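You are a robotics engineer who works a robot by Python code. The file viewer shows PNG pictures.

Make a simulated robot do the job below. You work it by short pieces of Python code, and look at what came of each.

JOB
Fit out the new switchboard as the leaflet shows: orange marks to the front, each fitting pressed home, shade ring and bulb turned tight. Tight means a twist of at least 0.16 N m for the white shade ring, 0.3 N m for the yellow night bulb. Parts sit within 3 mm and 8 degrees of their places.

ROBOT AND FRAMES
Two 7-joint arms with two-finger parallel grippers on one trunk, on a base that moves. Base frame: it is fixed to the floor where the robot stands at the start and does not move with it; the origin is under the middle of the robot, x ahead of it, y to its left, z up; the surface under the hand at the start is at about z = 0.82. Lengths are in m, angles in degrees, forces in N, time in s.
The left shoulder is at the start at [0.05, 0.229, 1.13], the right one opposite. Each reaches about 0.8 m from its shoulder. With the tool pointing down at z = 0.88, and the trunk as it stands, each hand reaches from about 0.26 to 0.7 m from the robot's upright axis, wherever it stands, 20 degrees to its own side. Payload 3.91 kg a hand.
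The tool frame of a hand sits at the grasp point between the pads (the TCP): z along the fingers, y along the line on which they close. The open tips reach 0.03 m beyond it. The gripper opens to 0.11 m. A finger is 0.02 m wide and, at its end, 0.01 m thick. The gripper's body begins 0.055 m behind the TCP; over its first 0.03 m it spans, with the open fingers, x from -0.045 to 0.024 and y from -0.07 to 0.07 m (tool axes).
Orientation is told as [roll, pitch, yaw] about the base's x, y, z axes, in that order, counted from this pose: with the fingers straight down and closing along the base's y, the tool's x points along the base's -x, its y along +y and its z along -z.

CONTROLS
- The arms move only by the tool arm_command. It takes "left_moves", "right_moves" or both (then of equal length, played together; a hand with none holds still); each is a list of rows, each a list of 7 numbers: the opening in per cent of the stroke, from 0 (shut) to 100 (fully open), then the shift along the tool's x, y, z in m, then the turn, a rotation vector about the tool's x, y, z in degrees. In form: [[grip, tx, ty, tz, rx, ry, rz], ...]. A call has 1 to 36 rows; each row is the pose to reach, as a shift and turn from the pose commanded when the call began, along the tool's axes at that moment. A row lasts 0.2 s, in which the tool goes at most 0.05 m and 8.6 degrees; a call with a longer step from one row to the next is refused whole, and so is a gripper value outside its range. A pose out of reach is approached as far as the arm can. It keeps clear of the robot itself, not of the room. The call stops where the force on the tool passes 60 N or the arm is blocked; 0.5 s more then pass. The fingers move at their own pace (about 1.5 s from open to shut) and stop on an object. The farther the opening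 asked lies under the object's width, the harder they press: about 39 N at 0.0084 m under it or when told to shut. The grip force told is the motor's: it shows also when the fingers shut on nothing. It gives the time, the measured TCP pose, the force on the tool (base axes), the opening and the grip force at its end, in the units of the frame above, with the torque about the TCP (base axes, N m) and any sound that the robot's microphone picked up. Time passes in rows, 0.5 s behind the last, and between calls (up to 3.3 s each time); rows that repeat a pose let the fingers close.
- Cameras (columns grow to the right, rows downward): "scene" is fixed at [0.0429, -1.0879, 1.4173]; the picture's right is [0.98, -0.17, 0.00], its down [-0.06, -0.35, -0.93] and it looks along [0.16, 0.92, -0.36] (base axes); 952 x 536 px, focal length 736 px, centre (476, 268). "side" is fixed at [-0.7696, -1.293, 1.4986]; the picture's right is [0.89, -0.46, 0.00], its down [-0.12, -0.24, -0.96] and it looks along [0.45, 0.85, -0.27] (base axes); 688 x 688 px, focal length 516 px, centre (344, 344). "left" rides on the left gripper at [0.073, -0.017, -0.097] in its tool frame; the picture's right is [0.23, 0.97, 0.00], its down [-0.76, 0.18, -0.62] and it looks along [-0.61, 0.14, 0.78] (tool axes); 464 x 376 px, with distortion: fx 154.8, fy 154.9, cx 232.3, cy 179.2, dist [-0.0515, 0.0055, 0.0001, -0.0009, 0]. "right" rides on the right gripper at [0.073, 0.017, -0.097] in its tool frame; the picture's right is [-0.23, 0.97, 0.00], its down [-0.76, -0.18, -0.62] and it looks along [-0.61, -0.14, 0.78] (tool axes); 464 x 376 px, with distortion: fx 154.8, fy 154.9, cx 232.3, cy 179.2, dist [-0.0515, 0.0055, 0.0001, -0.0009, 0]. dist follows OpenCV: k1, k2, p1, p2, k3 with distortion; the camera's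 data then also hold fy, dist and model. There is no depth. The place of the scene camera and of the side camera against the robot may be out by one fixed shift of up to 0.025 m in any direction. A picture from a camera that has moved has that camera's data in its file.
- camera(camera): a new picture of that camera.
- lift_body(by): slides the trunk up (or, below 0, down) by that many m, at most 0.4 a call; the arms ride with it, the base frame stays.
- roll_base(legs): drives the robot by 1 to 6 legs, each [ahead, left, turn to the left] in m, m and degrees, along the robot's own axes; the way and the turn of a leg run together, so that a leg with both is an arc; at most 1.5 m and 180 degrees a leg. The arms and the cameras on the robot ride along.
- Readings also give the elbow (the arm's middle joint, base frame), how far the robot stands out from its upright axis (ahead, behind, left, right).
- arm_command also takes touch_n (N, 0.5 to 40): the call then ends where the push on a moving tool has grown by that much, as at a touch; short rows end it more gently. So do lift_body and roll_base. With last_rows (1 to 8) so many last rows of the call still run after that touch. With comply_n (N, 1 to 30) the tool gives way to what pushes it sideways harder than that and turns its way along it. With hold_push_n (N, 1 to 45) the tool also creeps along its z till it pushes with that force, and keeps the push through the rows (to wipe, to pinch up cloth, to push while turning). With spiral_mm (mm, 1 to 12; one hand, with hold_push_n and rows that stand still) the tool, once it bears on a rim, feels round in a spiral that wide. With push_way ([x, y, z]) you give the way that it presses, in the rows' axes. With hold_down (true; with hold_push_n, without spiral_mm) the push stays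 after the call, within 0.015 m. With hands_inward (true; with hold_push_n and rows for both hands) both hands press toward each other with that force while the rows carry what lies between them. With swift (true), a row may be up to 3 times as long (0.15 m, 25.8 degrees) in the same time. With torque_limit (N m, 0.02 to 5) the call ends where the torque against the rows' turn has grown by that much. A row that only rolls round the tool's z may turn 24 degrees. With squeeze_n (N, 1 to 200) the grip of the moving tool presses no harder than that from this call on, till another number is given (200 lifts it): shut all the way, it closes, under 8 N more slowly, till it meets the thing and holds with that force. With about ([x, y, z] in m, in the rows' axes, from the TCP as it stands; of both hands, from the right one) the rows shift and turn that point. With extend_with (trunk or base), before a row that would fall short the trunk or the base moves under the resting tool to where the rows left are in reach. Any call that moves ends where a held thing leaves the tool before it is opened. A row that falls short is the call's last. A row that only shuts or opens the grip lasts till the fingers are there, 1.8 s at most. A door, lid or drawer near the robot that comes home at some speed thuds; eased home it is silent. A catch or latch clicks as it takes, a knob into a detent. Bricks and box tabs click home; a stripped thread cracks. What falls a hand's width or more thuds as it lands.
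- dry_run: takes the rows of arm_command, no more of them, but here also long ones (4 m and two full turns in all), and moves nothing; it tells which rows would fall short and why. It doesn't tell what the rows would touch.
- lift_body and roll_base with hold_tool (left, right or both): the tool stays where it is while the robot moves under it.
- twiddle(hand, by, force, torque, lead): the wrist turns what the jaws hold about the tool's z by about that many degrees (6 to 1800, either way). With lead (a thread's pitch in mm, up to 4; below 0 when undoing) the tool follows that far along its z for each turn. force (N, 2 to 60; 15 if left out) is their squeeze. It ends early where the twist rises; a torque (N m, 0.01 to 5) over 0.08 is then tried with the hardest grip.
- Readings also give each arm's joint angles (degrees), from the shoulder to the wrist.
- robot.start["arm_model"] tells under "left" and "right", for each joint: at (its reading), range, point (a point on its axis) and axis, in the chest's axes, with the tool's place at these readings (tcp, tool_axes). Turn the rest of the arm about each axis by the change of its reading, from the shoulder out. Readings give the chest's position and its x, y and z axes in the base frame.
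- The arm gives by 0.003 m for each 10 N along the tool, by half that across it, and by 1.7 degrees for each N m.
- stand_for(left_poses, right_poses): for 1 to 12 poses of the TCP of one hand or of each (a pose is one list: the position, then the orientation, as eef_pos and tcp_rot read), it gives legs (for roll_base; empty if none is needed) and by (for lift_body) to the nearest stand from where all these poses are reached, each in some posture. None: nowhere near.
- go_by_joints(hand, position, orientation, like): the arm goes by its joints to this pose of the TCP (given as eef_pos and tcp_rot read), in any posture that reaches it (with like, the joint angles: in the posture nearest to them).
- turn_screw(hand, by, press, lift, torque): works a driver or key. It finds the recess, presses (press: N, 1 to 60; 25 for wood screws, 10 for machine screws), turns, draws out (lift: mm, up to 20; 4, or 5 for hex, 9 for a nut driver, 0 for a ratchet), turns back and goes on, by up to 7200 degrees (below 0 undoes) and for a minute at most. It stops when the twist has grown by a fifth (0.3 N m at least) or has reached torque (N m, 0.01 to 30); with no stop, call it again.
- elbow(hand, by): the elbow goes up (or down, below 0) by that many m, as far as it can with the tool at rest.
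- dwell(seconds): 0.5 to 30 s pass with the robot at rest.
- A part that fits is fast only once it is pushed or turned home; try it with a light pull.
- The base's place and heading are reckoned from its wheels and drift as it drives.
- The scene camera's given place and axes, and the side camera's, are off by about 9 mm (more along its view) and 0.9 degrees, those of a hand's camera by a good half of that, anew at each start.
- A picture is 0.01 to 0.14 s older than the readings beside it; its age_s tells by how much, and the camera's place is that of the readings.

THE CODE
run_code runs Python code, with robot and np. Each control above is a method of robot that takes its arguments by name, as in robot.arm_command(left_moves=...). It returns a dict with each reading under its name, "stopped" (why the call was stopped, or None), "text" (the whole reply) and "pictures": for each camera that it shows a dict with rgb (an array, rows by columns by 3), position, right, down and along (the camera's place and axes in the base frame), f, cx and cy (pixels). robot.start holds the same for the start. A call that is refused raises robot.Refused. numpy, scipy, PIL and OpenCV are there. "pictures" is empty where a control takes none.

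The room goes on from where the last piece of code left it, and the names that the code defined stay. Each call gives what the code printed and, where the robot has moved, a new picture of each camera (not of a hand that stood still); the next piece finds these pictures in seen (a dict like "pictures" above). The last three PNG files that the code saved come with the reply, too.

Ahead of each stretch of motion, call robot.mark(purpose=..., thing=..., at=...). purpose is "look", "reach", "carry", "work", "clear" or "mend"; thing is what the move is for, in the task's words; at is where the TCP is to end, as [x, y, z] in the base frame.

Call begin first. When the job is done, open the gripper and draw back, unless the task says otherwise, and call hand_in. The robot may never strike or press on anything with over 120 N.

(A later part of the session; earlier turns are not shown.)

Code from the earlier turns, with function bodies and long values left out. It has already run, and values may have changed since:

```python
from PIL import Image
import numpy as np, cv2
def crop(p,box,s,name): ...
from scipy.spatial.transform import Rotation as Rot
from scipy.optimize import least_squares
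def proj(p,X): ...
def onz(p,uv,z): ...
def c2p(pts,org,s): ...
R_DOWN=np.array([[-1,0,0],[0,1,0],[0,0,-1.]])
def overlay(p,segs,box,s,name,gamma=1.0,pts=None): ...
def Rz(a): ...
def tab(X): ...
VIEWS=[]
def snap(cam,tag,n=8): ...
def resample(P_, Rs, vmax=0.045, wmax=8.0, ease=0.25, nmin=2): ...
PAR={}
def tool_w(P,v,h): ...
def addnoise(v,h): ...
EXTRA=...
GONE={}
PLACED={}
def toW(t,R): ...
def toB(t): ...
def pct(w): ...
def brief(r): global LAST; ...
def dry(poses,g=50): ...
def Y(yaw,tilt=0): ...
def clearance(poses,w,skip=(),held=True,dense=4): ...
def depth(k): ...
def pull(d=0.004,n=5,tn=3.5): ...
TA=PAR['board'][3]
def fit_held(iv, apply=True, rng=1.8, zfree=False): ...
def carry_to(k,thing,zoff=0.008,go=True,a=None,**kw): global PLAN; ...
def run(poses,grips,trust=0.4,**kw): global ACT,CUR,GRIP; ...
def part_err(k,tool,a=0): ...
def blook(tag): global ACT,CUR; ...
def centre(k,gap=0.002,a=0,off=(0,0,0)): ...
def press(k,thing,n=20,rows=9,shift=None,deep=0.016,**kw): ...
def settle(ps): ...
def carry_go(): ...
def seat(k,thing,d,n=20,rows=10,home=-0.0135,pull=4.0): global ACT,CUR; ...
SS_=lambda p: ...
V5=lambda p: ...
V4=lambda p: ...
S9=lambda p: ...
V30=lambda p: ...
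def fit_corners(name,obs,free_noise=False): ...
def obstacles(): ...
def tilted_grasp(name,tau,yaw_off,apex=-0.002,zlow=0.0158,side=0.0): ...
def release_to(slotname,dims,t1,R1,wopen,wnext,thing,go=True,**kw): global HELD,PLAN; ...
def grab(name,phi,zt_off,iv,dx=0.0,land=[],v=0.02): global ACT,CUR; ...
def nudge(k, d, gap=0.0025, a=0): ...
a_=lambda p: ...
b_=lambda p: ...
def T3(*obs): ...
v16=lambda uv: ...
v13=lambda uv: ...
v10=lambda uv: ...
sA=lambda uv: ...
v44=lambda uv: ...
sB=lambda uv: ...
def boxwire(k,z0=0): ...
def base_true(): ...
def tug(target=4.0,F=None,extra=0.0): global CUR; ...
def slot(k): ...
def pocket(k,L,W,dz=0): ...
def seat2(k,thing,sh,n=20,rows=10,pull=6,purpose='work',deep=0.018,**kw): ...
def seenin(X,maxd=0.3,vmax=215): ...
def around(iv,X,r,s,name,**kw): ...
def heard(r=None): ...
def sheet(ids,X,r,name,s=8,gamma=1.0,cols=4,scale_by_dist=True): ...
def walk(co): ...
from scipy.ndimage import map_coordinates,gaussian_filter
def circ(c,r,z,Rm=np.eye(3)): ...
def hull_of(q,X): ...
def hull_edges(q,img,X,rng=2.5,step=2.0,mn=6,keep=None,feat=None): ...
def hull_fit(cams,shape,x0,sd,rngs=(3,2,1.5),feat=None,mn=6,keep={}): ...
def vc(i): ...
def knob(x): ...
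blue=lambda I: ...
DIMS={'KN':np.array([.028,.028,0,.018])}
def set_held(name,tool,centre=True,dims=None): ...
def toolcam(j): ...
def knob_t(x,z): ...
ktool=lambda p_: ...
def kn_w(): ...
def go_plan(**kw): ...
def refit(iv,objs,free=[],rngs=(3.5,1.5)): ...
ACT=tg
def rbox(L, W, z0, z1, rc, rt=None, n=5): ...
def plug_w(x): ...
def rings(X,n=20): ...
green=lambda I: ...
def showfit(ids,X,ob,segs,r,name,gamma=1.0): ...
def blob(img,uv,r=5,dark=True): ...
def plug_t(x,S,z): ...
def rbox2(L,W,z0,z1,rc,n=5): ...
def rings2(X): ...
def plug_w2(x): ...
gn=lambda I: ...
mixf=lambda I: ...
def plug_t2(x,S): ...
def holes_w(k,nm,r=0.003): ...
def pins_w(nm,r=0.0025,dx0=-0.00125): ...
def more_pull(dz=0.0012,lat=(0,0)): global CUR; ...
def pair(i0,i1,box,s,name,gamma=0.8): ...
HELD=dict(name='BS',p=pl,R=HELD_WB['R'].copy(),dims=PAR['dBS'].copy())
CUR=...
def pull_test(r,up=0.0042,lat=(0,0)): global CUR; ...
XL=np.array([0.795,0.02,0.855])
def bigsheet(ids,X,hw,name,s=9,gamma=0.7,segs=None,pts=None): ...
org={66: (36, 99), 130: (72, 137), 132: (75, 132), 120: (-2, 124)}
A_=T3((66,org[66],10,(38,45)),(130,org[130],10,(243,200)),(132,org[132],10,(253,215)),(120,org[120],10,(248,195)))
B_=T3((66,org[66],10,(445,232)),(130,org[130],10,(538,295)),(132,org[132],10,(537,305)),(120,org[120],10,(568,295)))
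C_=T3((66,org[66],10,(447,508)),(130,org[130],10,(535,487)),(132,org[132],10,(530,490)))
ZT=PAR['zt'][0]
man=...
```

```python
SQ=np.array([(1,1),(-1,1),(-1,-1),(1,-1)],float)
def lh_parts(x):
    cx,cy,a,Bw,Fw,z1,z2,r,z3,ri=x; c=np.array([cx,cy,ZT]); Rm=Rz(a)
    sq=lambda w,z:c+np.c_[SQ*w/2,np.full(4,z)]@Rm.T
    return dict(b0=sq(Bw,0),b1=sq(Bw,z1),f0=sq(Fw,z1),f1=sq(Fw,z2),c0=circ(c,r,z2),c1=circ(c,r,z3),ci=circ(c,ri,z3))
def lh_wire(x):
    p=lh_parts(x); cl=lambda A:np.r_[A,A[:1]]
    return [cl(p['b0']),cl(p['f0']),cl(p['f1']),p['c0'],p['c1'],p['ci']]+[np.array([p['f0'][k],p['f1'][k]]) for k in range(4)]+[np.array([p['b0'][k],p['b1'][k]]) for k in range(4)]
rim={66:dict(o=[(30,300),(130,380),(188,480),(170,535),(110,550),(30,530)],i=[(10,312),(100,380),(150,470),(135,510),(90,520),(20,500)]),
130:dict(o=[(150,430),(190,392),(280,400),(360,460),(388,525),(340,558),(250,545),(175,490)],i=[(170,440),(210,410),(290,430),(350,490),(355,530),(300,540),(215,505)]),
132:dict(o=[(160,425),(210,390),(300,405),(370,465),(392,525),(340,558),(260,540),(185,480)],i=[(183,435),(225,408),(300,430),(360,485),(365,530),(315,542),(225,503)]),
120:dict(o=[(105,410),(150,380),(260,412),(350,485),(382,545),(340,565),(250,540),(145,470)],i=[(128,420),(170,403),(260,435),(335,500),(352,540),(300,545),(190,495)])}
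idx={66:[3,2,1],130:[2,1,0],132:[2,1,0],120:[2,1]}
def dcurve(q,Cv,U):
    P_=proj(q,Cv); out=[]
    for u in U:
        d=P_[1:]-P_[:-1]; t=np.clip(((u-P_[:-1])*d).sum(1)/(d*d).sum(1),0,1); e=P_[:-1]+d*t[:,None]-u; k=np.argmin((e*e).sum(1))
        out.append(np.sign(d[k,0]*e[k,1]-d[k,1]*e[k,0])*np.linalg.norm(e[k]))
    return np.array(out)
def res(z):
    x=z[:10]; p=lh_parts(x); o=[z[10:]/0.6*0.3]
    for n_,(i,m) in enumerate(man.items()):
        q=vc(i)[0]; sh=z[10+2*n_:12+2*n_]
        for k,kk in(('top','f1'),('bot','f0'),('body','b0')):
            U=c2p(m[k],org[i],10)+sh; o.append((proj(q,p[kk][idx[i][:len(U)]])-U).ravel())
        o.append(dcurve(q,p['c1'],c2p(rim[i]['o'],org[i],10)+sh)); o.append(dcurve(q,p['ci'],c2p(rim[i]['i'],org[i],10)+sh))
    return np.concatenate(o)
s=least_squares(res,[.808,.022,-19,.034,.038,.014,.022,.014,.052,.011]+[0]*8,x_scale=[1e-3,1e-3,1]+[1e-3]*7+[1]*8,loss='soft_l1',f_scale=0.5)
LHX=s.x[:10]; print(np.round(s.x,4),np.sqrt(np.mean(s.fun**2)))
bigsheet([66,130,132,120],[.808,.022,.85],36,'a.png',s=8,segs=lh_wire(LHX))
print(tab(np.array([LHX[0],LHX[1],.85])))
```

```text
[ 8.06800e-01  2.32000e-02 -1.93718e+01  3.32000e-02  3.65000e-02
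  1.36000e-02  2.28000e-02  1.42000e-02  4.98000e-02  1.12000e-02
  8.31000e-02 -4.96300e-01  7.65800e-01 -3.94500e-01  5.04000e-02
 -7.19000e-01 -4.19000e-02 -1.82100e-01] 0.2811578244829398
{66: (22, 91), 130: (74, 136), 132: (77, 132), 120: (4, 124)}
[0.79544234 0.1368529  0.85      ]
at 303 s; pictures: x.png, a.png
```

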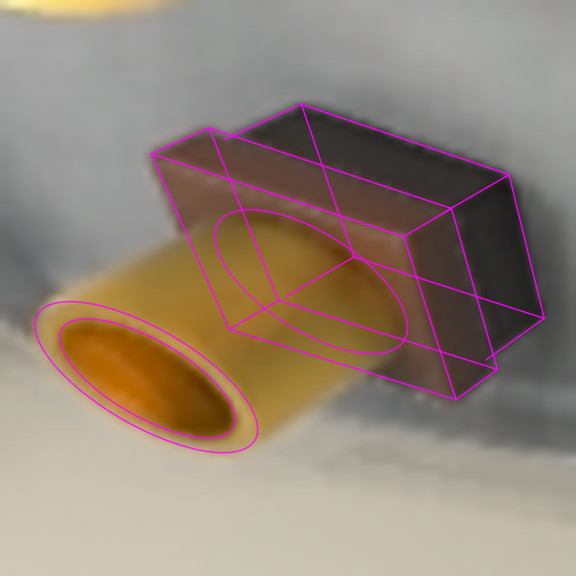

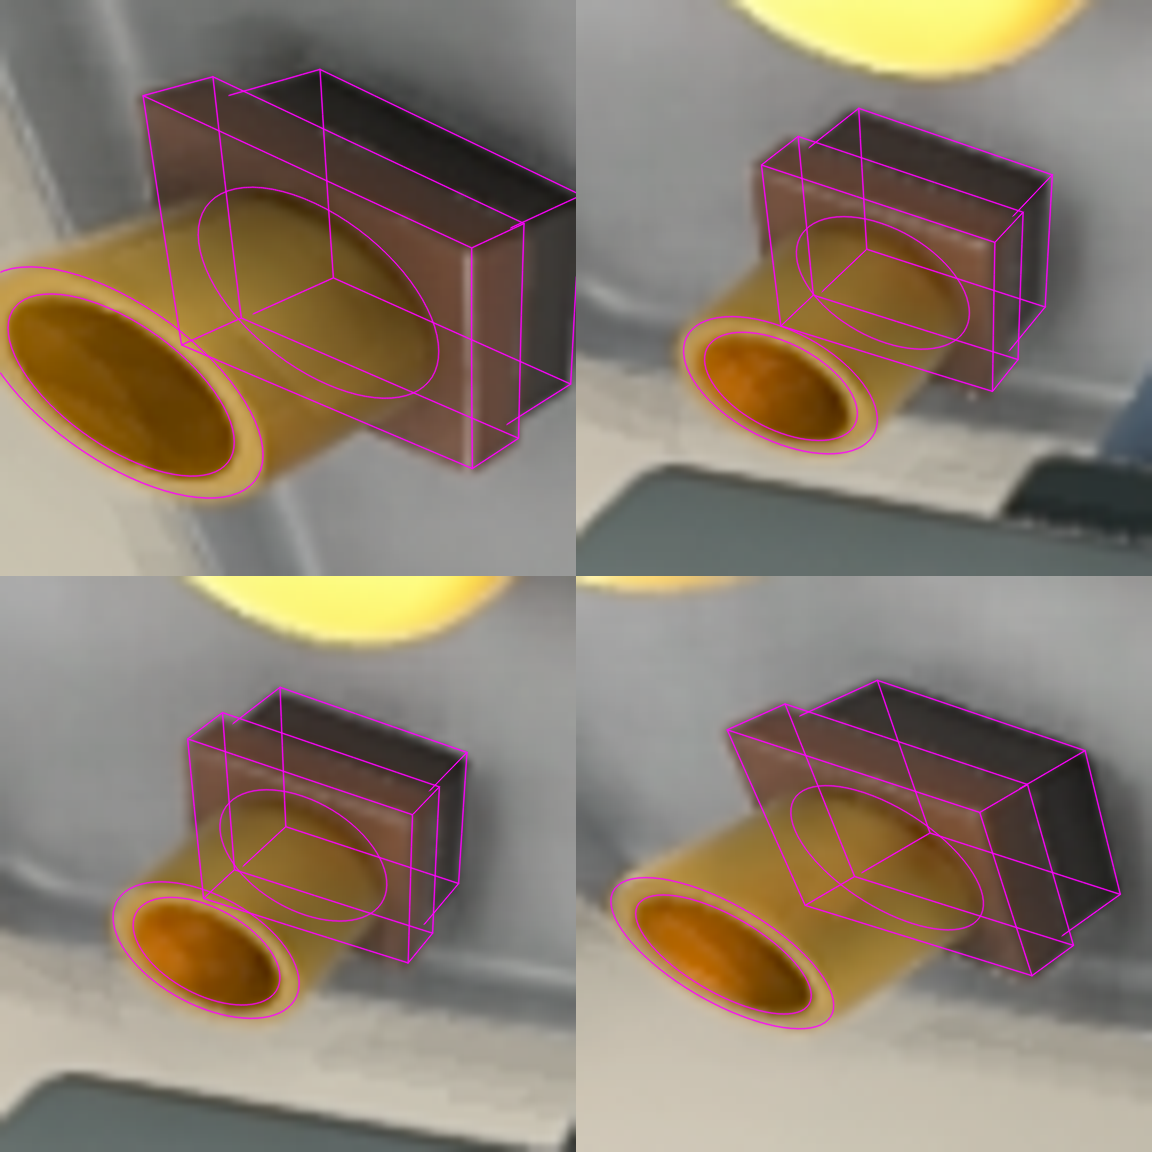

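```python
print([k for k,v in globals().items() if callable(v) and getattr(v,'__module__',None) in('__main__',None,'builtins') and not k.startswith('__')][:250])
print({k:np.round(tab(np.array([PAR[k][0],PAR[k][1],0]))[:2],3).tolist() for k in GONE})
for i in (16,36,44,66,86,97,115,120,130):
    r_d=VIEWS[i]['read']; t,R=tool_w(PAR,VIEWS[i],'left'); print(i,VIEWS[i]['tag'],np.round(tab(t),3),r_d['left_tcp_rot'],np.round(tab(np.array(r_d['left_elbow'])),3),r_d['left_joint angles'])
print(robot.start['arm_model']['left'])
print([(b[0],np.round(b[3],3),np.round(b[4],3)) for b in obstacles()])
```

```text
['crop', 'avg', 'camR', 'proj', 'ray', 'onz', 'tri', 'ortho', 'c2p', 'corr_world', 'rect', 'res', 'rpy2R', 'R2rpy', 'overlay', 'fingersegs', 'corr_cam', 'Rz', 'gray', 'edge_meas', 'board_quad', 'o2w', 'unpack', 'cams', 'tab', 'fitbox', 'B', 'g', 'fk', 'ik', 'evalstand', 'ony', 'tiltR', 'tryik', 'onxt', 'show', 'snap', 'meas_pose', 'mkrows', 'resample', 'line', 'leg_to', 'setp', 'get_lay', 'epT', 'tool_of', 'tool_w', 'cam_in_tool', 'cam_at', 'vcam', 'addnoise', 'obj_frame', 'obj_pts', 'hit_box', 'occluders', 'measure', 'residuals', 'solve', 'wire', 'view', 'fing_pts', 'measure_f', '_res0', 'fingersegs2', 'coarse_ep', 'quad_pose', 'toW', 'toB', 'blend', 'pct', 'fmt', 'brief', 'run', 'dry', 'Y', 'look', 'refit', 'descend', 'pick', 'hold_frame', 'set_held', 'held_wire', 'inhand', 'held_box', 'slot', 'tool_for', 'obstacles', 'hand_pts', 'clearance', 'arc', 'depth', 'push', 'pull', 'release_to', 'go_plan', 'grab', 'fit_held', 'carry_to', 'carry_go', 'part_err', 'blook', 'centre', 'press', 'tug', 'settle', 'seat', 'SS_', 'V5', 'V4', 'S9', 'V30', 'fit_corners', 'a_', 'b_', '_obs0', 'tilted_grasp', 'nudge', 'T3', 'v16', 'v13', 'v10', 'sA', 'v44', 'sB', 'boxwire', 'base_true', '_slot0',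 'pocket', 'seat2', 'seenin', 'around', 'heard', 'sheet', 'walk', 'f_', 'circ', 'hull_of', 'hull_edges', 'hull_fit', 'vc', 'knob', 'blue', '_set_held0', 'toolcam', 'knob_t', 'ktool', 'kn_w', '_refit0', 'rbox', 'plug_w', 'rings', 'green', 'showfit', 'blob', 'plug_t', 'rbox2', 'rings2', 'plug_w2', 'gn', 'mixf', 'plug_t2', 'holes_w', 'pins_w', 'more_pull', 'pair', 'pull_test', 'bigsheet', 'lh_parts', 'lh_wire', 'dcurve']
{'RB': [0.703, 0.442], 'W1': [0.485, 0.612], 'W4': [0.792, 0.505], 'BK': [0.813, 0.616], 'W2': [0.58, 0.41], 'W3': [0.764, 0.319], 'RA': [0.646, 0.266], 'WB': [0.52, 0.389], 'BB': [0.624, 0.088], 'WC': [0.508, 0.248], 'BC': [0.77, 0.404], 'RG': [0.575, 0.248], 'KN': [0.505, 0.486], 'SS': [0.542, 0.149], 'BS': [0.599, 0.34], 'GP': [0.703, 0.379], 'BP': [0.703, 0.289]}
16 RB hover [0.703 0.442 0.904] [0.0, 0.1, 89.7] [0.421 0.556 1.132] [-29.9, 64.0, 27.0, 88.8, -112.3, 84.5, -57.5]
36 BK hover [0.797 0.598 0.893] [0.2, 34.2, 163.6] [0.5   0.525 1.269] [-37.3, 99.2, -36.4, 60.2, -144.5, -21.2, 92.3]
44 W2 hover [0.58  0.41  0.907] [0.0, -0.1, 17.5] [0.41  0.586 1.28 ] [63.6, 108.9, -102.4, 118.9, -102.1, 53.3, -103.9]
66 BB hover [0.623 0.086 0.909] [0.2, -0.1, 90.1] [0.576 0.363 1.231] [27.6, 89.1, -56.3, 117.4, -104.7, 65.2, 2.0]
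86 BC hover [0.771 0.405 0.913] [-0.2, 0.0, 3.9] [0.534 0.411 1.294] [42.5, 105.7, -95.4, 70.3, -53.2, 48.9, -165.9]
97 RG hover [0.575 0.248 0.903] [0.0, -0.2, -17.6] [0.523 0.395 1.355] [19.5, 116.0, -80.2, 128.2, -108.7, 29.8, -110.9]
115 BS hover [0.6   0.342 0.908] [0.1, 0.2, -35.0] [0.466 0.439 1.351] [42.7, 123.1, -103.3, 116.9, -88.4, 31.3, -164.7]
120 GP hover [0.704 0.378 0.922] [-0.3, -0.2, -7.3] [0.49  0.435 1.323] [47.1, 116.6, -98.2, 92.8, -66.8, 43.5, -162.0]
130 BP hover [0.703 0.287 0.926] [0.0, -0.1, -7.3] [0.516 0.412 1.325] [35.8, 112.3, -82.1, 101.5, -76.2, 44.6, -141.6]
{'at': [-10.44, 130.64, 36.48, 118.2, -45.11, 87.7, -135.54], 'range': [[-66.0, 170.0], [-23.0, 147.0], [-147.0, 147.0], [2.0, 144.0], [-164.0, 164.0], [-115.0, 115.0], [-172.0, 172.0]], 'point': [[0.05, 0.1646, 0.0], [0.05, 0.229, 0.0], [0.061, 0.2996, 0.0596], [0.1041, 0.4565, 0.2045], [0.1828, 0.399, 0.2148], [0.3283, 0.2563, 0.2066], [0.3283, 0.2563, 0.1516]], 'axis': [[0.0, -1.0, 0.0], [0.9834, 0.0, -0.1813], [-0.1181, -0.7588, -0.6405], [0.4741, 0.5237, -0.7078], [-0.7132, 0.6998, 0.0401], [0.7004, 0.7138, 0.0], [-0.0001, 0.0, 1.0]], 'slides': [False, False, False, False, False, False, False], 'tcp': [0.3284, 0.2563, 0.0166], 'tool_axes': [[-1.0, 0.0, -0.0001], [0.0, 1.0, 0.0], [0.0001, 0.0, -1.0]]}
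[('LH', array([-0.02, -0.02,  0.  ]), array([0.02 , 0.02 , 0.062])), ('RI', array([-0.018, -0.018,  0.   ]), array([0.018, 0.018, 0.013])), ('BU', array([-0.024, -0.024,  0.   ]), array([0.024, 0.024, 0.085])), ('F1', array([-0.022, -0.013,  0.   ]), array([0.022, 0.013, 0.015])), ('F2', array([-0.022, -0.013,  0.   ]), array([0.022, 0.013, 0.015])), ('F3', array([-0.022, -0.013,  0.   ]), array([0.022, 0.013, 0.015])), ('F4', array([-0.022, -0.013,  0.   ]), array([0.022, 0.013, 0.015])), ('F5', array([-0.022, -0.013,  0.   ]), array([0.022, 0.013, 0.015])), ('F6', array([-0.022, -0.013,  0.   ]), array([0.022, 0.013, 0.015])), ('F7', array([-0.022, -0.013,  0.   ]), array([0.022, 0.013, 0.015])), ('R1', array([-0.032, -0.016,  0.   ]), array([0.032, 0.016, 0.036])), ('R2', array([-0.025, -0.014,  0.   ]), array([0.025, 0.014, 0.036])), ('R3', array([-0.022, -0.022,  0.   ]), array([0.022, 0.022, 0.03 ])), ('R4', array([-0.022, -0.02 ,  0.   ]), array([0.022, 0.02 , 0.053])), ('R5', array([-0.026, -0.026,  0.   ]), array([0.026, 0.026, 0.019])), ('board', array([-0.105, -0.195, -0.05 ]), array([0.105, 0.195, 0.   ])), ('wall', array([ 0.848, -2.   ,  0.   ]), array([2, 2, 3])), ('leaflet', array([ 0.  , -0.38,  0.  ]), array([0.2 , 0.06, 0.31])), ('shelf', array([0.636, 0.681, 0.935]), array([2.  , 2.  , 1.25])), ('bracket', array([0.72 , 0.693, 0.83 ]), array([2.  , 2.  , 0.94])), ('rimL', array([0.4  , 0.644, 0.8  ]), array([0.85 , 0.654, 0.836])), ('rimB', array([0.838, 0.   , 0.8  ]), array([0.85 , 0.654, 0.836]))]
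at 303 s; pictures: none, as the robot has not moved
```

```python
snap('scene','R5 done'); js=len(VIEWS)-1; q=vc(js)[0]; t,R=ACT
W_=t-R[:,2]*0.19; el=toW(np.array(LAST['left_elbow']),np.eye(3))[0]; fa=(W_-el)/np.linalg.norm(W_-el); ax=np.cross([0,0,1],fa); ax/=np.linalg.norm(ax); print(ax,fa)
Rm=np.c_[np.cross([0,0,1],ax),[0,0,1],ax]
segs=[circ(W_,0.035,z,Rm) for z in(-0.04,0.0,0.04)]+[circ(t,0.045,0.12),circ(t,0.045,0.10)]
uv=proj(q,W_); overlay(q,segs,(int(uv[0])-70,int(uv[1])-60,int(uv[0])+70,int(uv[1])+150),5.5,'a.png',0.6)
T_=Rz(TA); wl=[np.array([T_@[x,y,z] for y in(0.0,0.1,0.2,0.3)]) for x,z in((0.848,0.825),(0.848,0.835),(0.838,0.835),(0.848,0.87))]
o1=overlay(vc(66)[0],wl,(0,40,140,200),5,None,0.8); o2=overlay(vc(130)[0],wl,(30,90,170,250),5,None,0.8); Image.fromarray(np.hstack([o1,o2])).save('b.png')
```

```text
[ 0.99385062 -0.11072915  0.        ] [-0.11054061 -0.9921584  -0.05833086]
at 303 s; pictures: a.png, b.png
```

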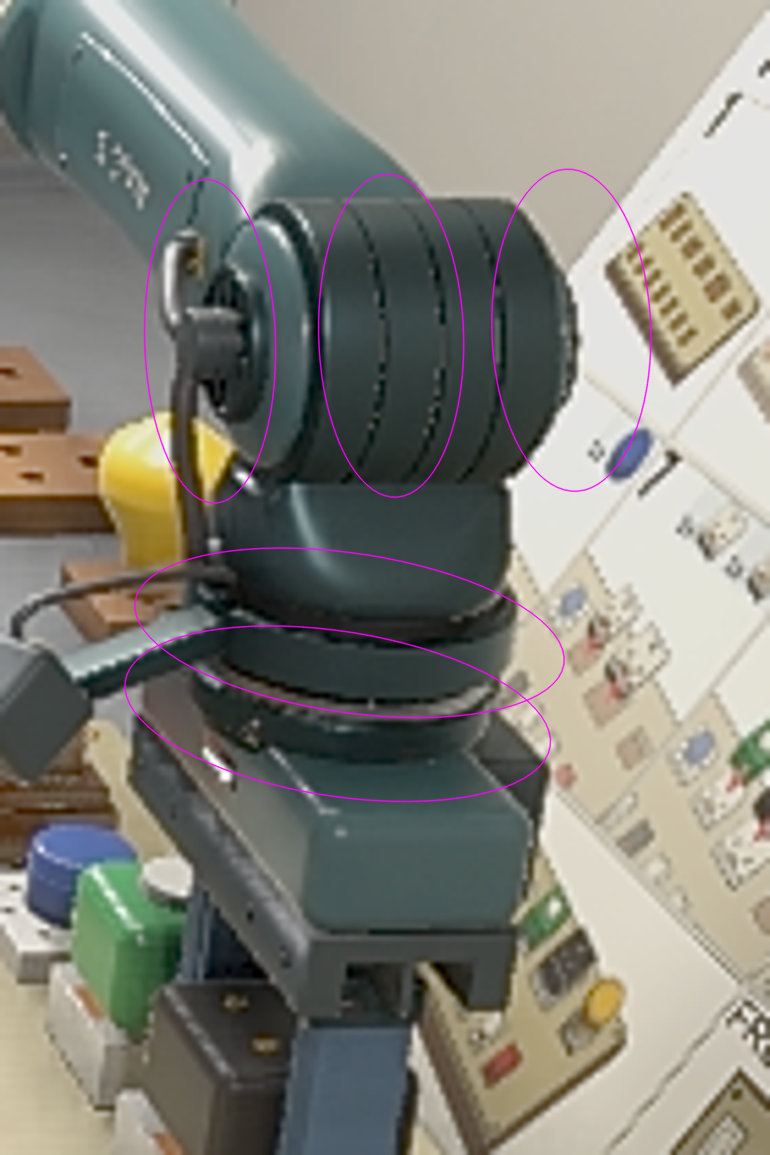

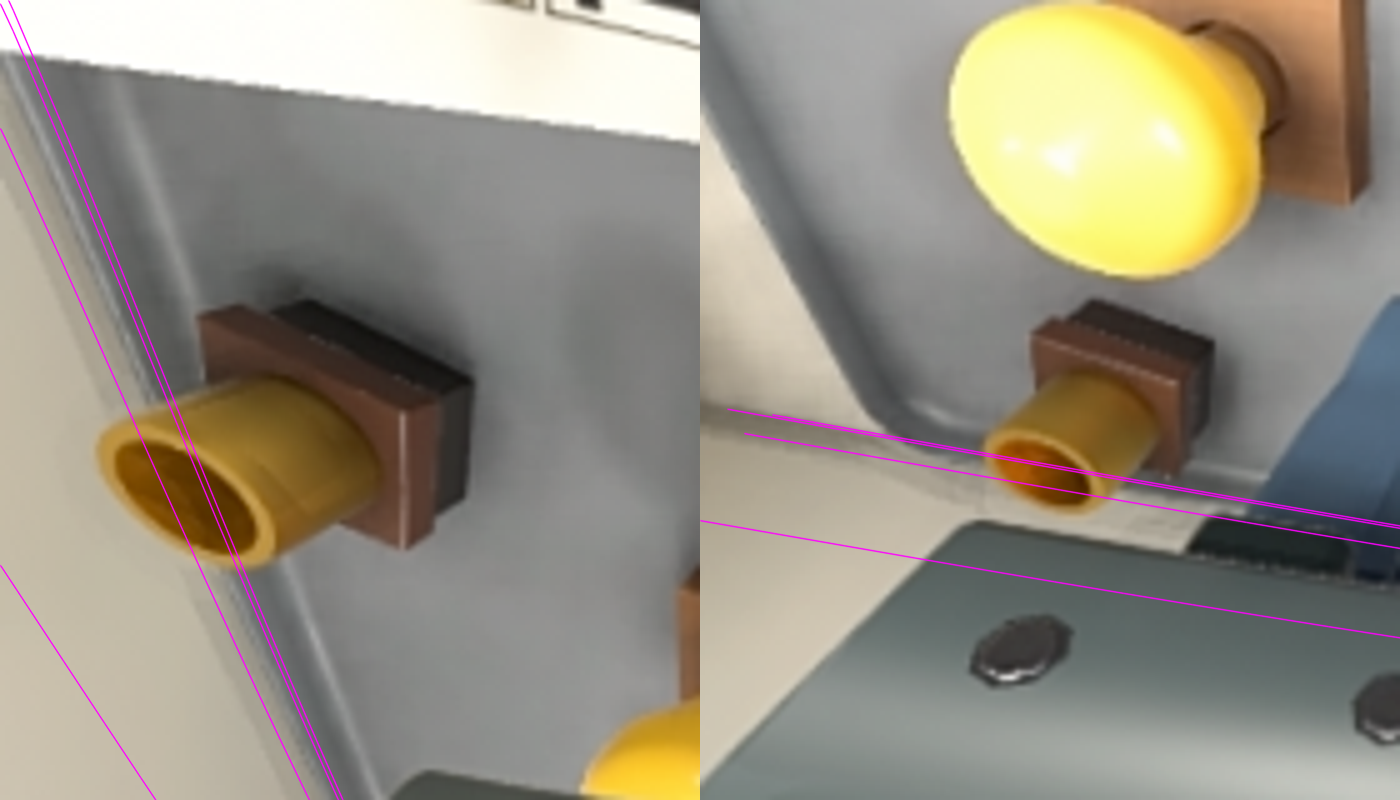

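```python
from scipy.interpolate import BSpline
def way(cps,R1,up0=0.0,up1=0.0,turn=None,rot=(0.0,1.0),vmax=0.045,wmax=8.2,k=3):
    # smooth path: straight up, B-spline through table-frame control points, straight down
    t0,R0_=CUR; Zv=np.array([0,0,1.]); t1=np.asarray(cps[-1],float); a=t0+Zv*up0; b=t1+Zv*up1
    cp=np.array([a]+[np.asarray(c,float) for c in cps[:-1]]+[b]); n=len(cp); kn=np.r_[[0]*k,np.linspace(0,1,n-k+1),[1]*k]
    Bz=BSpline(kn,cp,k)(np.linspace(0,1,301))
    P_=np.r_[np.linspace(t0,a,20)[:-1],Bz,np.linspace(b,t1,20)[1:]]
    ln=np.r_[0,np.cumsum(np.linalg.norm(np.diff(Bz,axis=0),axis=1))]; f=np.clip((ln/ln[-1]-rot[0])/(rot[1]-rot[0]),0,1)
    f=np.r_[np.zeros(19),0.7*f+0.3*f*f*(3-2*f),np.ones(19)]
    yaw=lambda R:np.degrees(np.arctan2(-R[0,1],R[1,1])); dy=(yaw(R1)-yaw(R0_)+180)%360-180
    if turn is not None: dy+=360*np.round((turn-dy)/360)
    rest=Rot.from_matrix((Rz(dy)@R0_).T@R1).as_rotvec()
    Rs=Rot.from_euler('z',(f*dy)[:,None],degrees=True)*Rot.from_matrix(R0_)*Rot.from_rotvec(f[:,None]*rest)
    dist=lambda X:np.minimum(np.linalg.norm(X-t0,axis=1),np.linalg.norm(X-t1,axis=1))
    return resample(P_,Rs,vmax=lambda X:np.minimum(vmax,0.022+0.3*dist(X)),wmax=wmax)[0]
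TW=lambda x,y,z:Rz(TA)@np.array([x,y,z],float)
PAR['LH']=np.array([LHX[0],LHX[1],LHX[2]]); EXTRA['LH']=(0.037,0.037,0.050); DIMS['LH']=np.array([0.037,0.037,0.014,0.050])
robot.mark(purpose='work',thing='big socket',at=toB(CUR[0]+[0,0,0.001]))
f=more_pull(0.0012)
iv=blook('R5 pulled'); part_err('R5',ACT)
```

```text
t 304.0 F [-0.6, 2.6, -6.1] T [-0.11, -0.02, -0.01] w 0.0511 gf 38.7 q [59.6, 27.2, -66.9, 70.8, -117.9, 88.5, -88.2] elb z 1.1081 chest z 1.2446 left_mean force: [-0.32, 2.92, -5.57]
   at [0.5387 -0.3185 0.9003] rpy [ 0.07 -0.06 -8.03] off mm [ 1.2 -0.1 -2.2] deg [ 0.01 -0.02  0.03]
   pull -6.1 rose 0.0 []
view 144 {'B': 4, 'R6': 13} (17, 0.47) noise mm [-1.2  0.1 -0.1] deg [-0.01  0.02 -0.  ]
   part vs R5 mm [ -0.08   0.67 -14.  ] deg [ 0.06 -0.01  0.08]
at 304 s; pictures: scene, side
```

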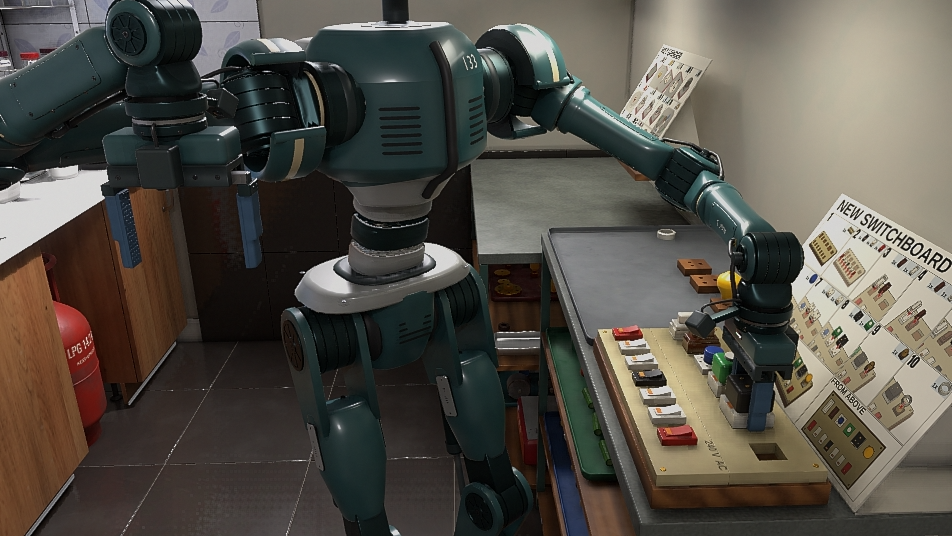

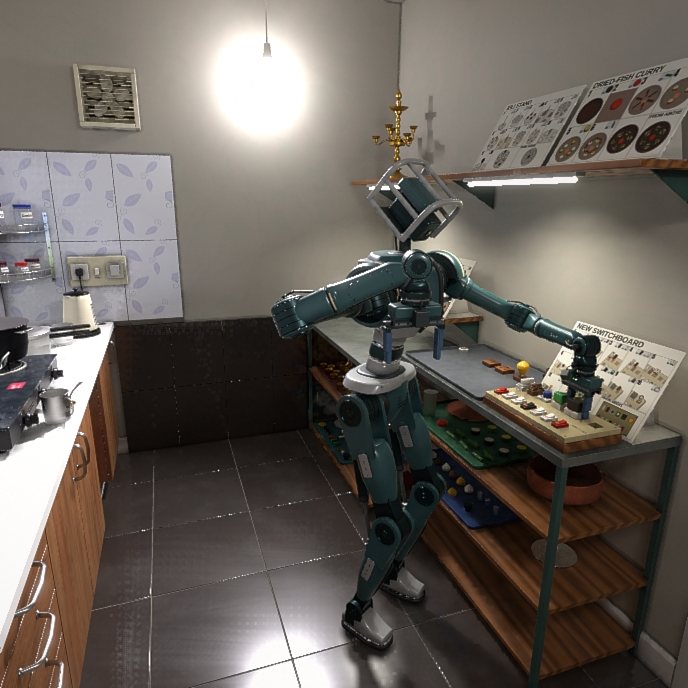

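```python
HELD_BS=HELD; HELD=None
PLACED['R5']=(260.0,.0526,.0526,.052)
R1=Y(LHX[2]); tg=np.array([LHX[0],LHX[1],ZT+0.0155+0.03])+R1[:,0]*0.003; hov=tg+[0,0,0.034]+R1[:,0]*0.003
print(tab(hov),tab(CUR[0]))
ps=way([TW(.581,-.238,.99),TW(.60,-.05,1.0),TW(.66,.14,1.0),TW(.785,.142,.985),hov],R1,up0=0.055,up1=0.015)
ws=np.ones(len(ps))*0.060
print(len(ps),clearance(ps,ws)); print(np.round([tab(p[0]) for p in ps],3).tolist())
print(dry(ps+[(tg,R1)]))
sv=CUR; CUR=ps[-1]; print(clearance([(tg,R1)],0.06)); CUR=sv
```

```text
[0.78955782 0.13802441 0.90455294] [ 0.57704516 -0.23940446  0.90023327]
17 {'R5': (0.0, 2), 'R4': (2.1, 1), 'board': (6.2, 0), 'wall': (11.2, 16), 'LH': (11.5, 16)}
[[0.577, -0.239, 0.912], [0.577, -0.239, 0.94], [0.58, -0.227, 0.973], [0.586, -0.187, 0.987], [0.592, -0.145, 0.993], [0.599, -0.103, 0.996], [0.606, -0.061, 0.998], [0.615, -0.019, 0.999], [0.627, 0.023, 0.999], [0.644, 0.062, 0.999], [0.668, 0.097, 0.997], [0.703, 0.122, 0.994], [0.742, 0.136, 0.984], [0.775, 0.14, 0.96], [0.788, 0.139, 0.931], [0.79, 0.138, 0.912], [0.79, 0.138, 0.905]]
every row is in reach
{'wall': (8.2, 0), 'LH': (11.5, 0), 'leaflet': (18.8, 0), 'rimB': (28.1, 0), 'BU': (50.7, 0)}
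at 304 s; pictures: scene, side
```

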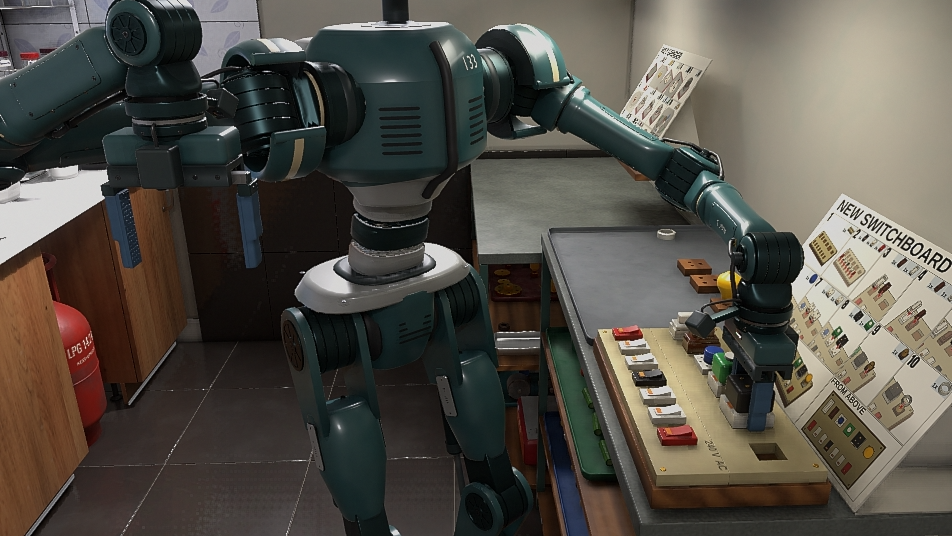

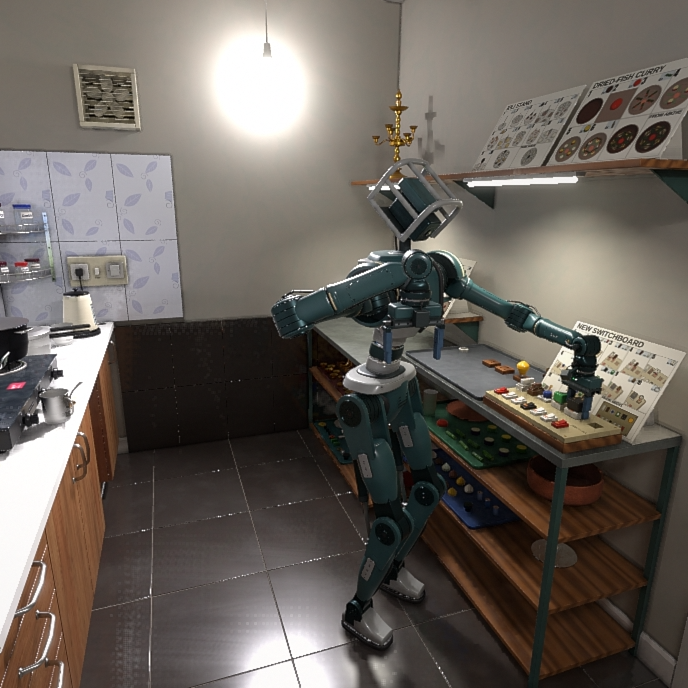

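```python
CUR=(CUR[0]+[0.0003,-0.0003,0.002],CUR[1])
ps=way([TW(.579,-.238,1.0),TW(.60,-.05,1.005),TW(.66,.14,1.0),TW(.785,.142,.985),hov],R1,up0=0.072,up1=0.015)
ws=np.ones(len(ps))*0.060; cl=clearance(ps,ws); print(len(ps),cl); print(np.round([tab(p[0]) for p in ps[:5]],3).tolist()); d_=dry(ps+[(tg,R1)]); print(d_)
if min(v[0] for v in cl.values())>1.5 and 'every row' in d_:
    robot.mark(purpose='reach',thing='lamp holder',at=toB(tg))
    pp=[CUR]+settle(ps); r=run(pp,pct(0.060))
    snap('left','LH hover'); iv=len(VIEWS)-1; addnoise(VIEWS[iv],'left'); print(iv)
    overlay(vc(iv)[0],lh_wire(LHX),(160,60,320,200),8,'a.png',0.8); crop(VIEWS[iv]['p'],(0,0,464,376),2.5,'b.png')
```

```text
17 {'R4': (2.3, 0), 'R5': (3.3, 1), 'board': (8.3, 0), 'wall': (11.2, 16), 'LH': (11.5, 16)}
[[0.577, -0.24, 0.914], [0.577, -0.24, 0.943], [0.578, -0.236, 0.982], [0.584, -0.196, 0.996], [0.59, -0.153, 1.001]]
every row is in reach
t 309.3 F [-0.7, 0.1, -0.2] T [-0.02, 0.01, 0.02] w 0.06 gf 0.0 q [39.4, 82.2, -60.5, 78.3, -92.0, 68.6, -143.1] elb z 1.208 chest z 1.2447
   at [0.8038 0.0243 0.9045] rpy [  0.23   0.09 -19.26] off mm [ 2.7 -0.9 -0.1] deg [0.25 0.01 0.11]
145
at 309 s; pictures: scene, left, side, a.png, b.png
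```

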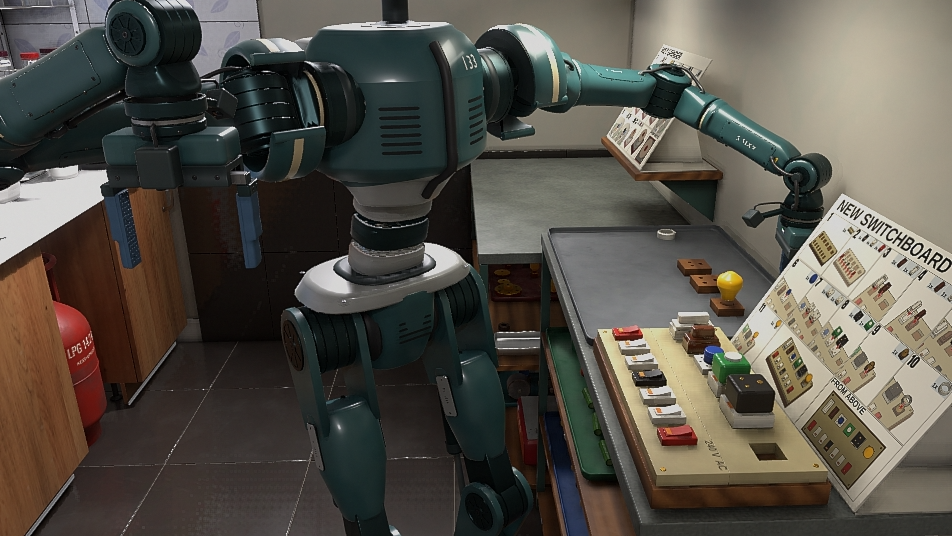

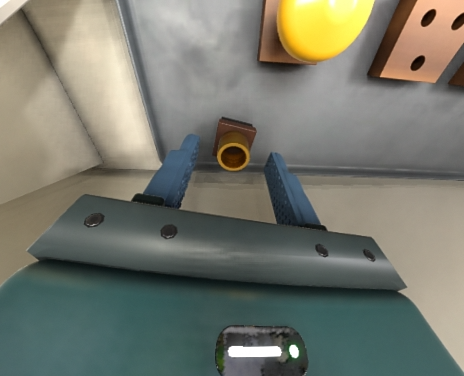

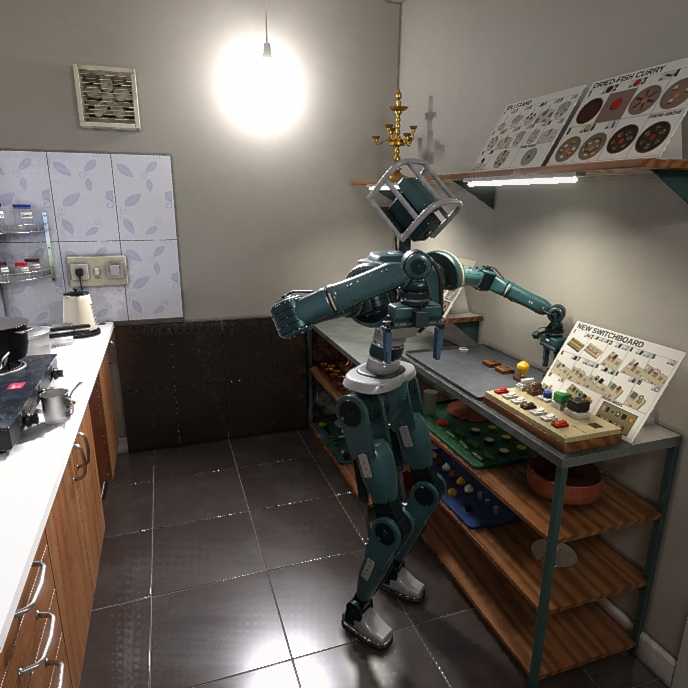

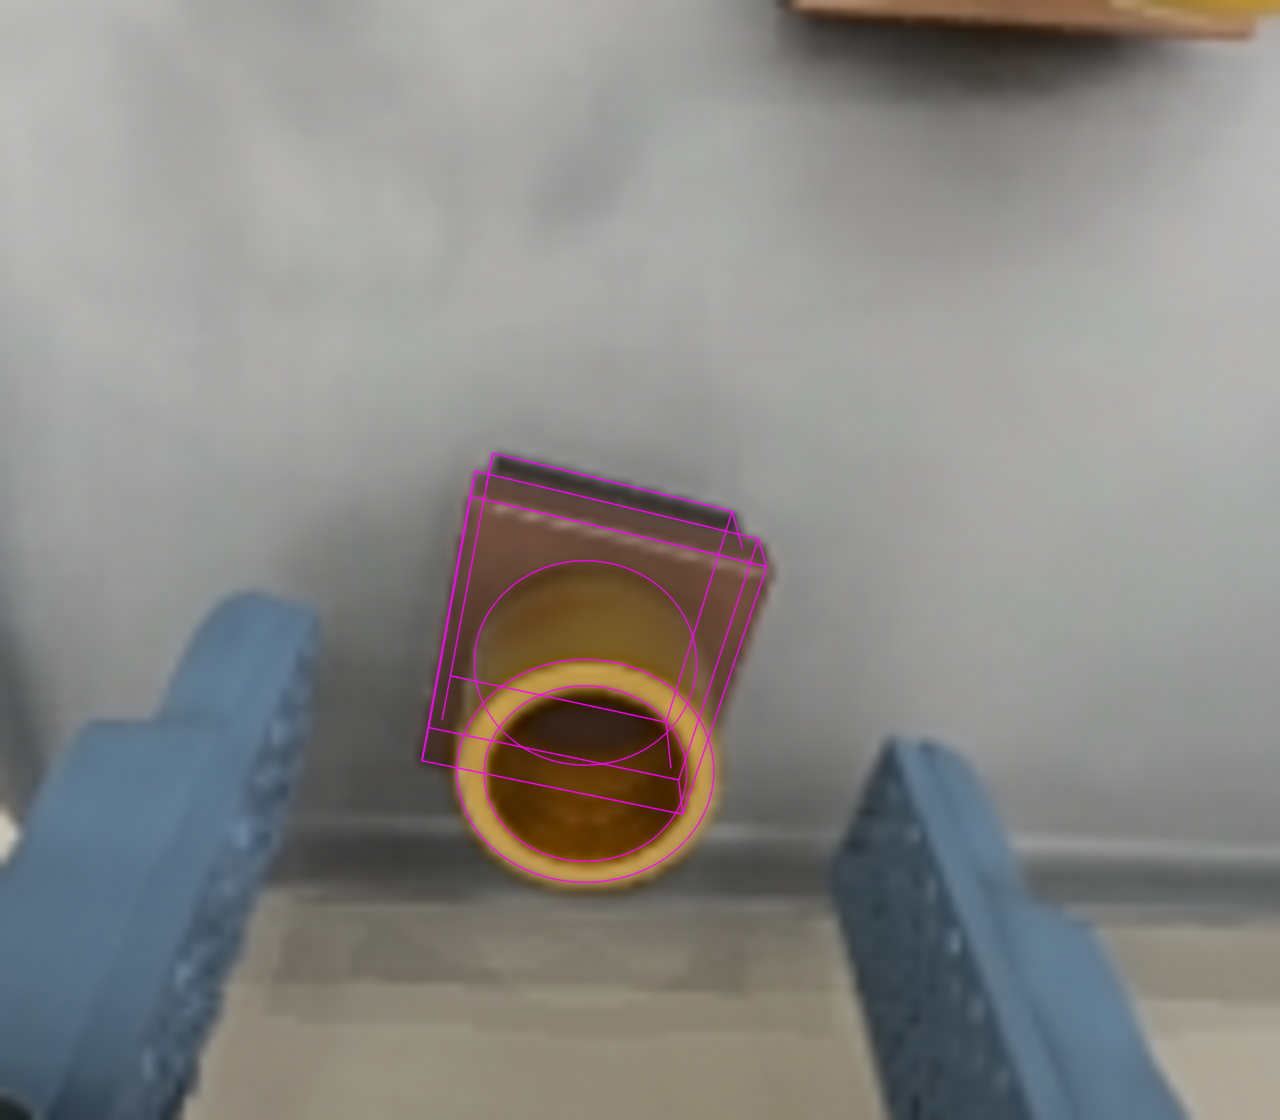

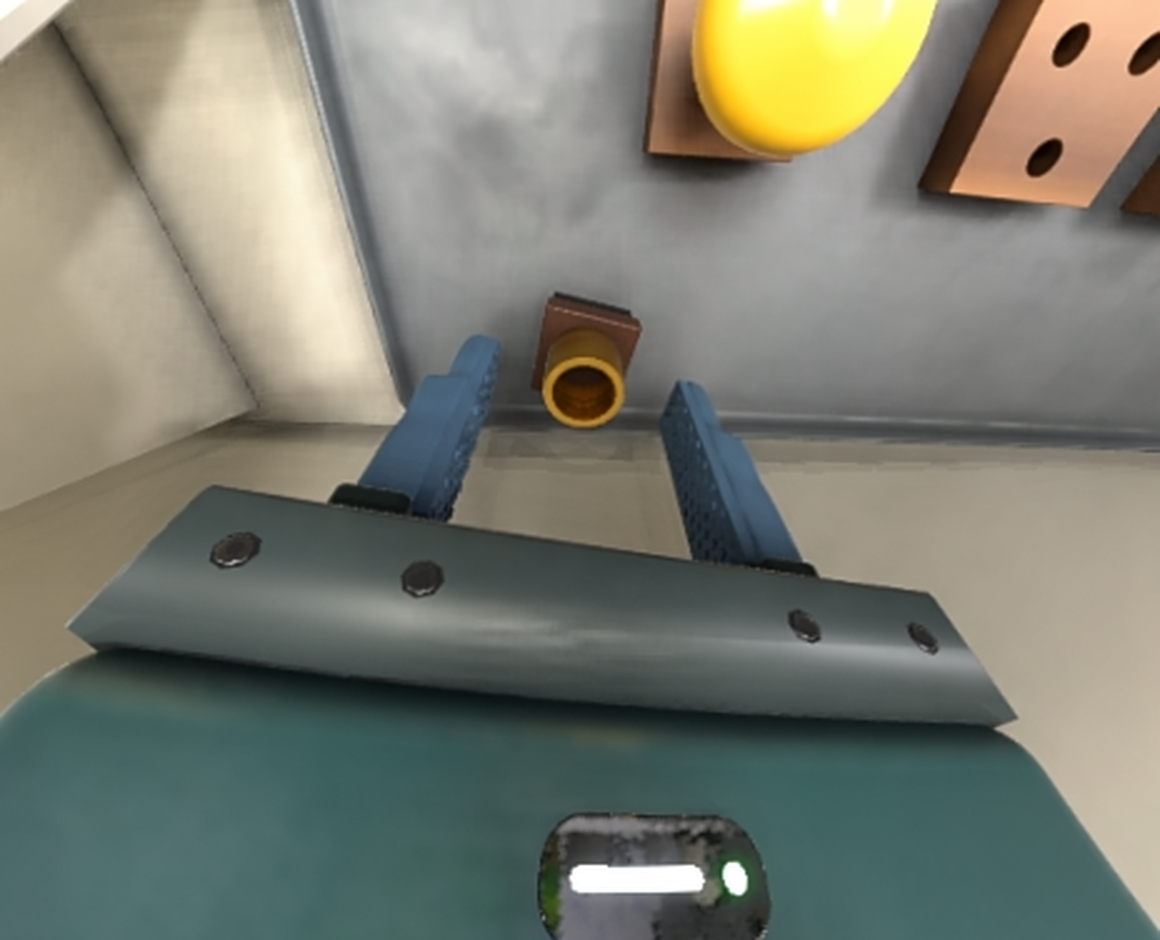

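```python
def cmeas(q,img,Cv,rng=1.5,mn=8,feat=None,sign=0,keep=None,step=1):
    F=img.astype(float) if feat is None else feat(img.astype(float)); F=F[...,None] if F.ndim==2 else F
    P_=proj(q,Cv); Tn=np.gradient(P_,axis=0); Tn/=np.linalg.norm(Tn,axis=1)[:,None]; N_=np.c_[Tn[:,1],-Tn[:,0]]
    ts=np.arange(-rng-1,rng+1.01,0.25); out=[]
    for k_ in range(0,len(P_),step):
        p_,n_=P_[k_],N_[k_]
        if keep is not None and not keep(k_,p_): continue
        if not(3<p_[0]<F.shape[1]-4 and 3<p_[1]<F.shape[0]-4): continue
        S_=p_+ts[:,None]*n_; prof=np.stack([map_coordinates(F[...,c],[S_[:,1],S_[:,0]],order=1) for c in range(F.shape[2])],1)
        dg=prof[4:]-prof[:-4]; g=np.linalg.norm(dg,axis=1) if not sign else dg[:,0]*sign; tt=ts[2:-2]; k=np.argmax(g)
        if g[k]<mn or k<2 or k>len(g)-3: continue
        lo,hi=max(k-4,0),min(k+5,len(g)); w=np.maximum(g[lo:hi]-0.5*g[k],0); out.append((k_,p_+n_*(w@tt[lo:hi])/w.sum(),n_))
    return out
def curve_fit(cams,curves,x0,sd,rngs=(2,1.25,1.0),verbose=True):
    # curves(x,icam) -> list of (points, kwargs)
    x0=np.array(x0,float); sd=np.array(sd,float); x=x0.copy()
    for rg in rngs:
        ob=[[cmeas(q,img,Cv,rg,**kw) for Cv,kw in curves(x,i)] for i,(q,img) in enumerate(cams)]
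        def res(z):
            o=[z]
            for i,(q,img) in enumerate(cams):
                for (Cv,kw),m in zip(curves(x0+z*sd,i),ob[i]):
                    if m: o.append(((proj(q,Cv[[a[0] for a in m]])-np.array([a[1] for a in m]))*np.array([a[2] for a in m])).sum(1)/0.3)
            return np.concatenate(o)
        s=least_squares(res,(x-x0)/sd,loss='soft_l1'); x=x0+s.x*sd
    if verbose: print('fit',np.round(x,5).tolist(),'n',[[len(m) for m in o] for o in ob],'med',round(float(np.median(np.abs(s.fun[len(x):]))*0.3),2))
    return x,[[a[1] for m in o for a in m] for o in ob]
seg=lambda A,B,f0=0.1,f1=0.9,n=9:A+np.linspace(f0,f1,n)[:,None]*(B-A)
def lh_curves(x,i):
    p=lh_parts(x); c1=p['c1'][::2]; ci=p['ci'][::2]
    return [(c1,{}),(ci,{}),(seg(p['f1'][2],p['f1'][3],.08,.7),{}),(seg(p['f1'][1],p['f1'][0],.08,.45),{}),(seg(p['b0'][1],p['b0'][2]),{}),(seg(p['f0'][1],p['f0'][2]),{})]
x,ob=curve_fit([vc(145)],lh_curves,LHX,[.002,.002,2,1e-5,.001,1e-5,1e-5,.001,1e-5,.001])
overlay(vc(145)[0],lh_wire(x),(200,105,270,185),13,'a.png',0.8,ob[0]); LHX1=x
```

```text
fit [0.80728, 0.02352, -18.95805, 0.03322, 0.03789, 0.01362, 0.02278, 0.01427, 0.0498, 0.01124] n [[36, 37, 9, 9, 9, 1]] med 0.1
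at 309 s; pictures: a.png
```

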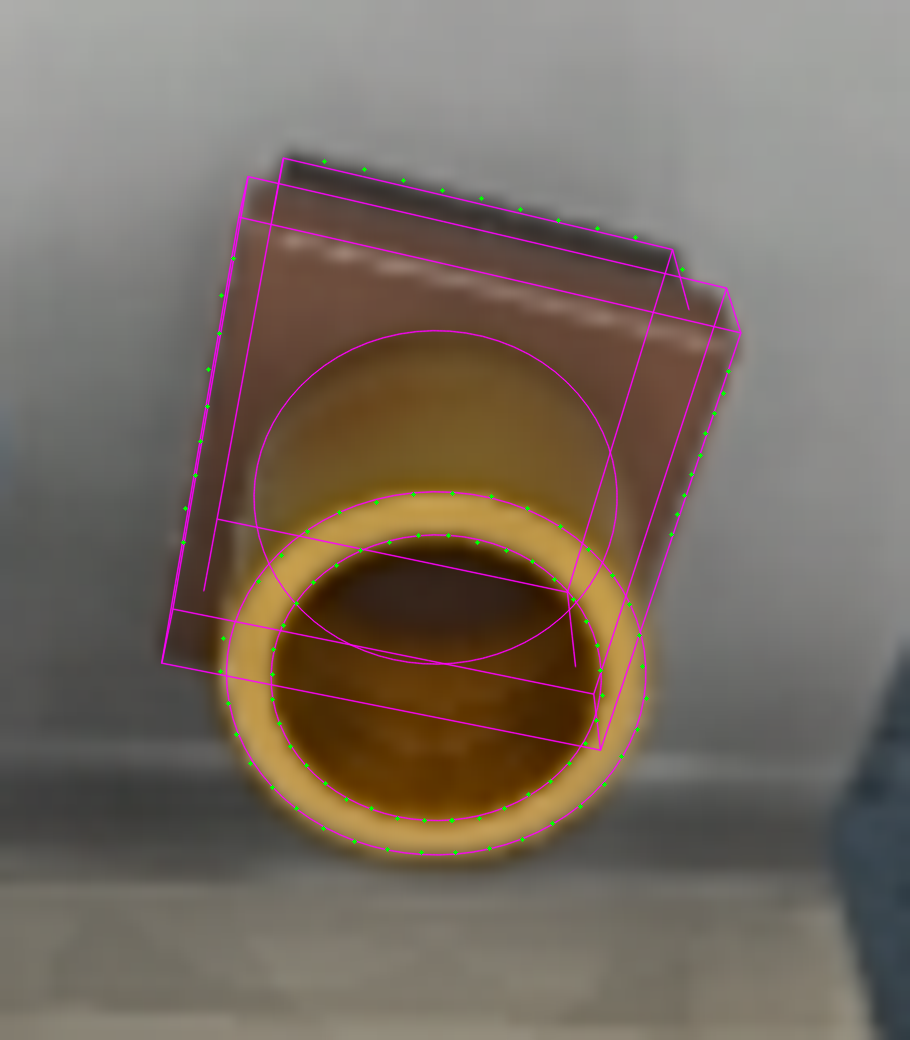

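```python
PAR['LH']=np.array([LHX1[0],LHX1[1],-19.1]); DIMS['LH']=np.array([0.0378,0.0378,0.014,0.050])
ACT=tool_w(PAR,VIEWS[145],'left'); CUR=(ACT[0].copy(),CUR[1])
robot.mark(purpose='reach',thing='lamp holder',at=toB(np.array([LHX1[0],LHX1[1],ZT+0.046])))
j=grab('LH',0,0.016,145,dx=0.003)
qt,img=toolcam(j)
def lh_tool(z,base=None):
    # holder's model in the tool frame: underside centre z[0:3], small turn z[3:6]
    p=lh_parts(np.r_[0,0,0,LHX1[3:]]); Rm=Rot.from_rotvec(np.radians(z[3:6])).as_matrix()@R_DOWN.T
    return {k:(v-[0,0,ZT])@Rm.T+z[:3] for k,v in p.items()}
print(HELD, np.round(R_DOWN,2))
p=lh_tool(np.r_[HELD['p'],0,0,0]); cl=lambda A:np.r_[A,A[:1]]
overlay(qt,[cl(p['b0']),cl(p['f0']),cl(p['f1']),p['c0'],p['c1'],p['ci']],(180,105,290,215),10,'a.png',0.8)
```

```text
t 311.4 F [0.7, 0.2, 1.2] T [-0.03, 0.0, 0.0] w 0.0369 gf 38.9 q [36.8, 79.5, -61.8, 75.1, -92.3, 64.4, -144.1] elb z 1.1927 chest z 1.2447 left_mean force: [0.0, -0.25, 0.99]
   at [0.8034 0.0260 0.8706] rpy [ 1.00e-02  1.40e-01 -1.93e+01] off mm [-1.1  1.5 -0.5] deg [ 0.05  0.13 -0.2 ]
held LH [-4.1  0.  45.7]
{'name': 'LH', 'p': array([-0.00407951,  0.        ,  0.04566991]), 'R': array([[-9.99998730e-01,  2.14602991e-09,  1.59381832e-03],
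       [ 2.14618109e-09,  1.00000000e+00,  9.31619102e-11],
       [-1.59381832e-03,  9.65824147e-11, -9.99998730e-01]]), 'dims': array([0.0378, 0.0378, 0.014 , 0.05  ])} [[-1.  0.  0.]
 [ 0.  1.  0.]
 [ 0.  0. -1.]]
at 311 s; pictures: scene, left, side, a.png
```

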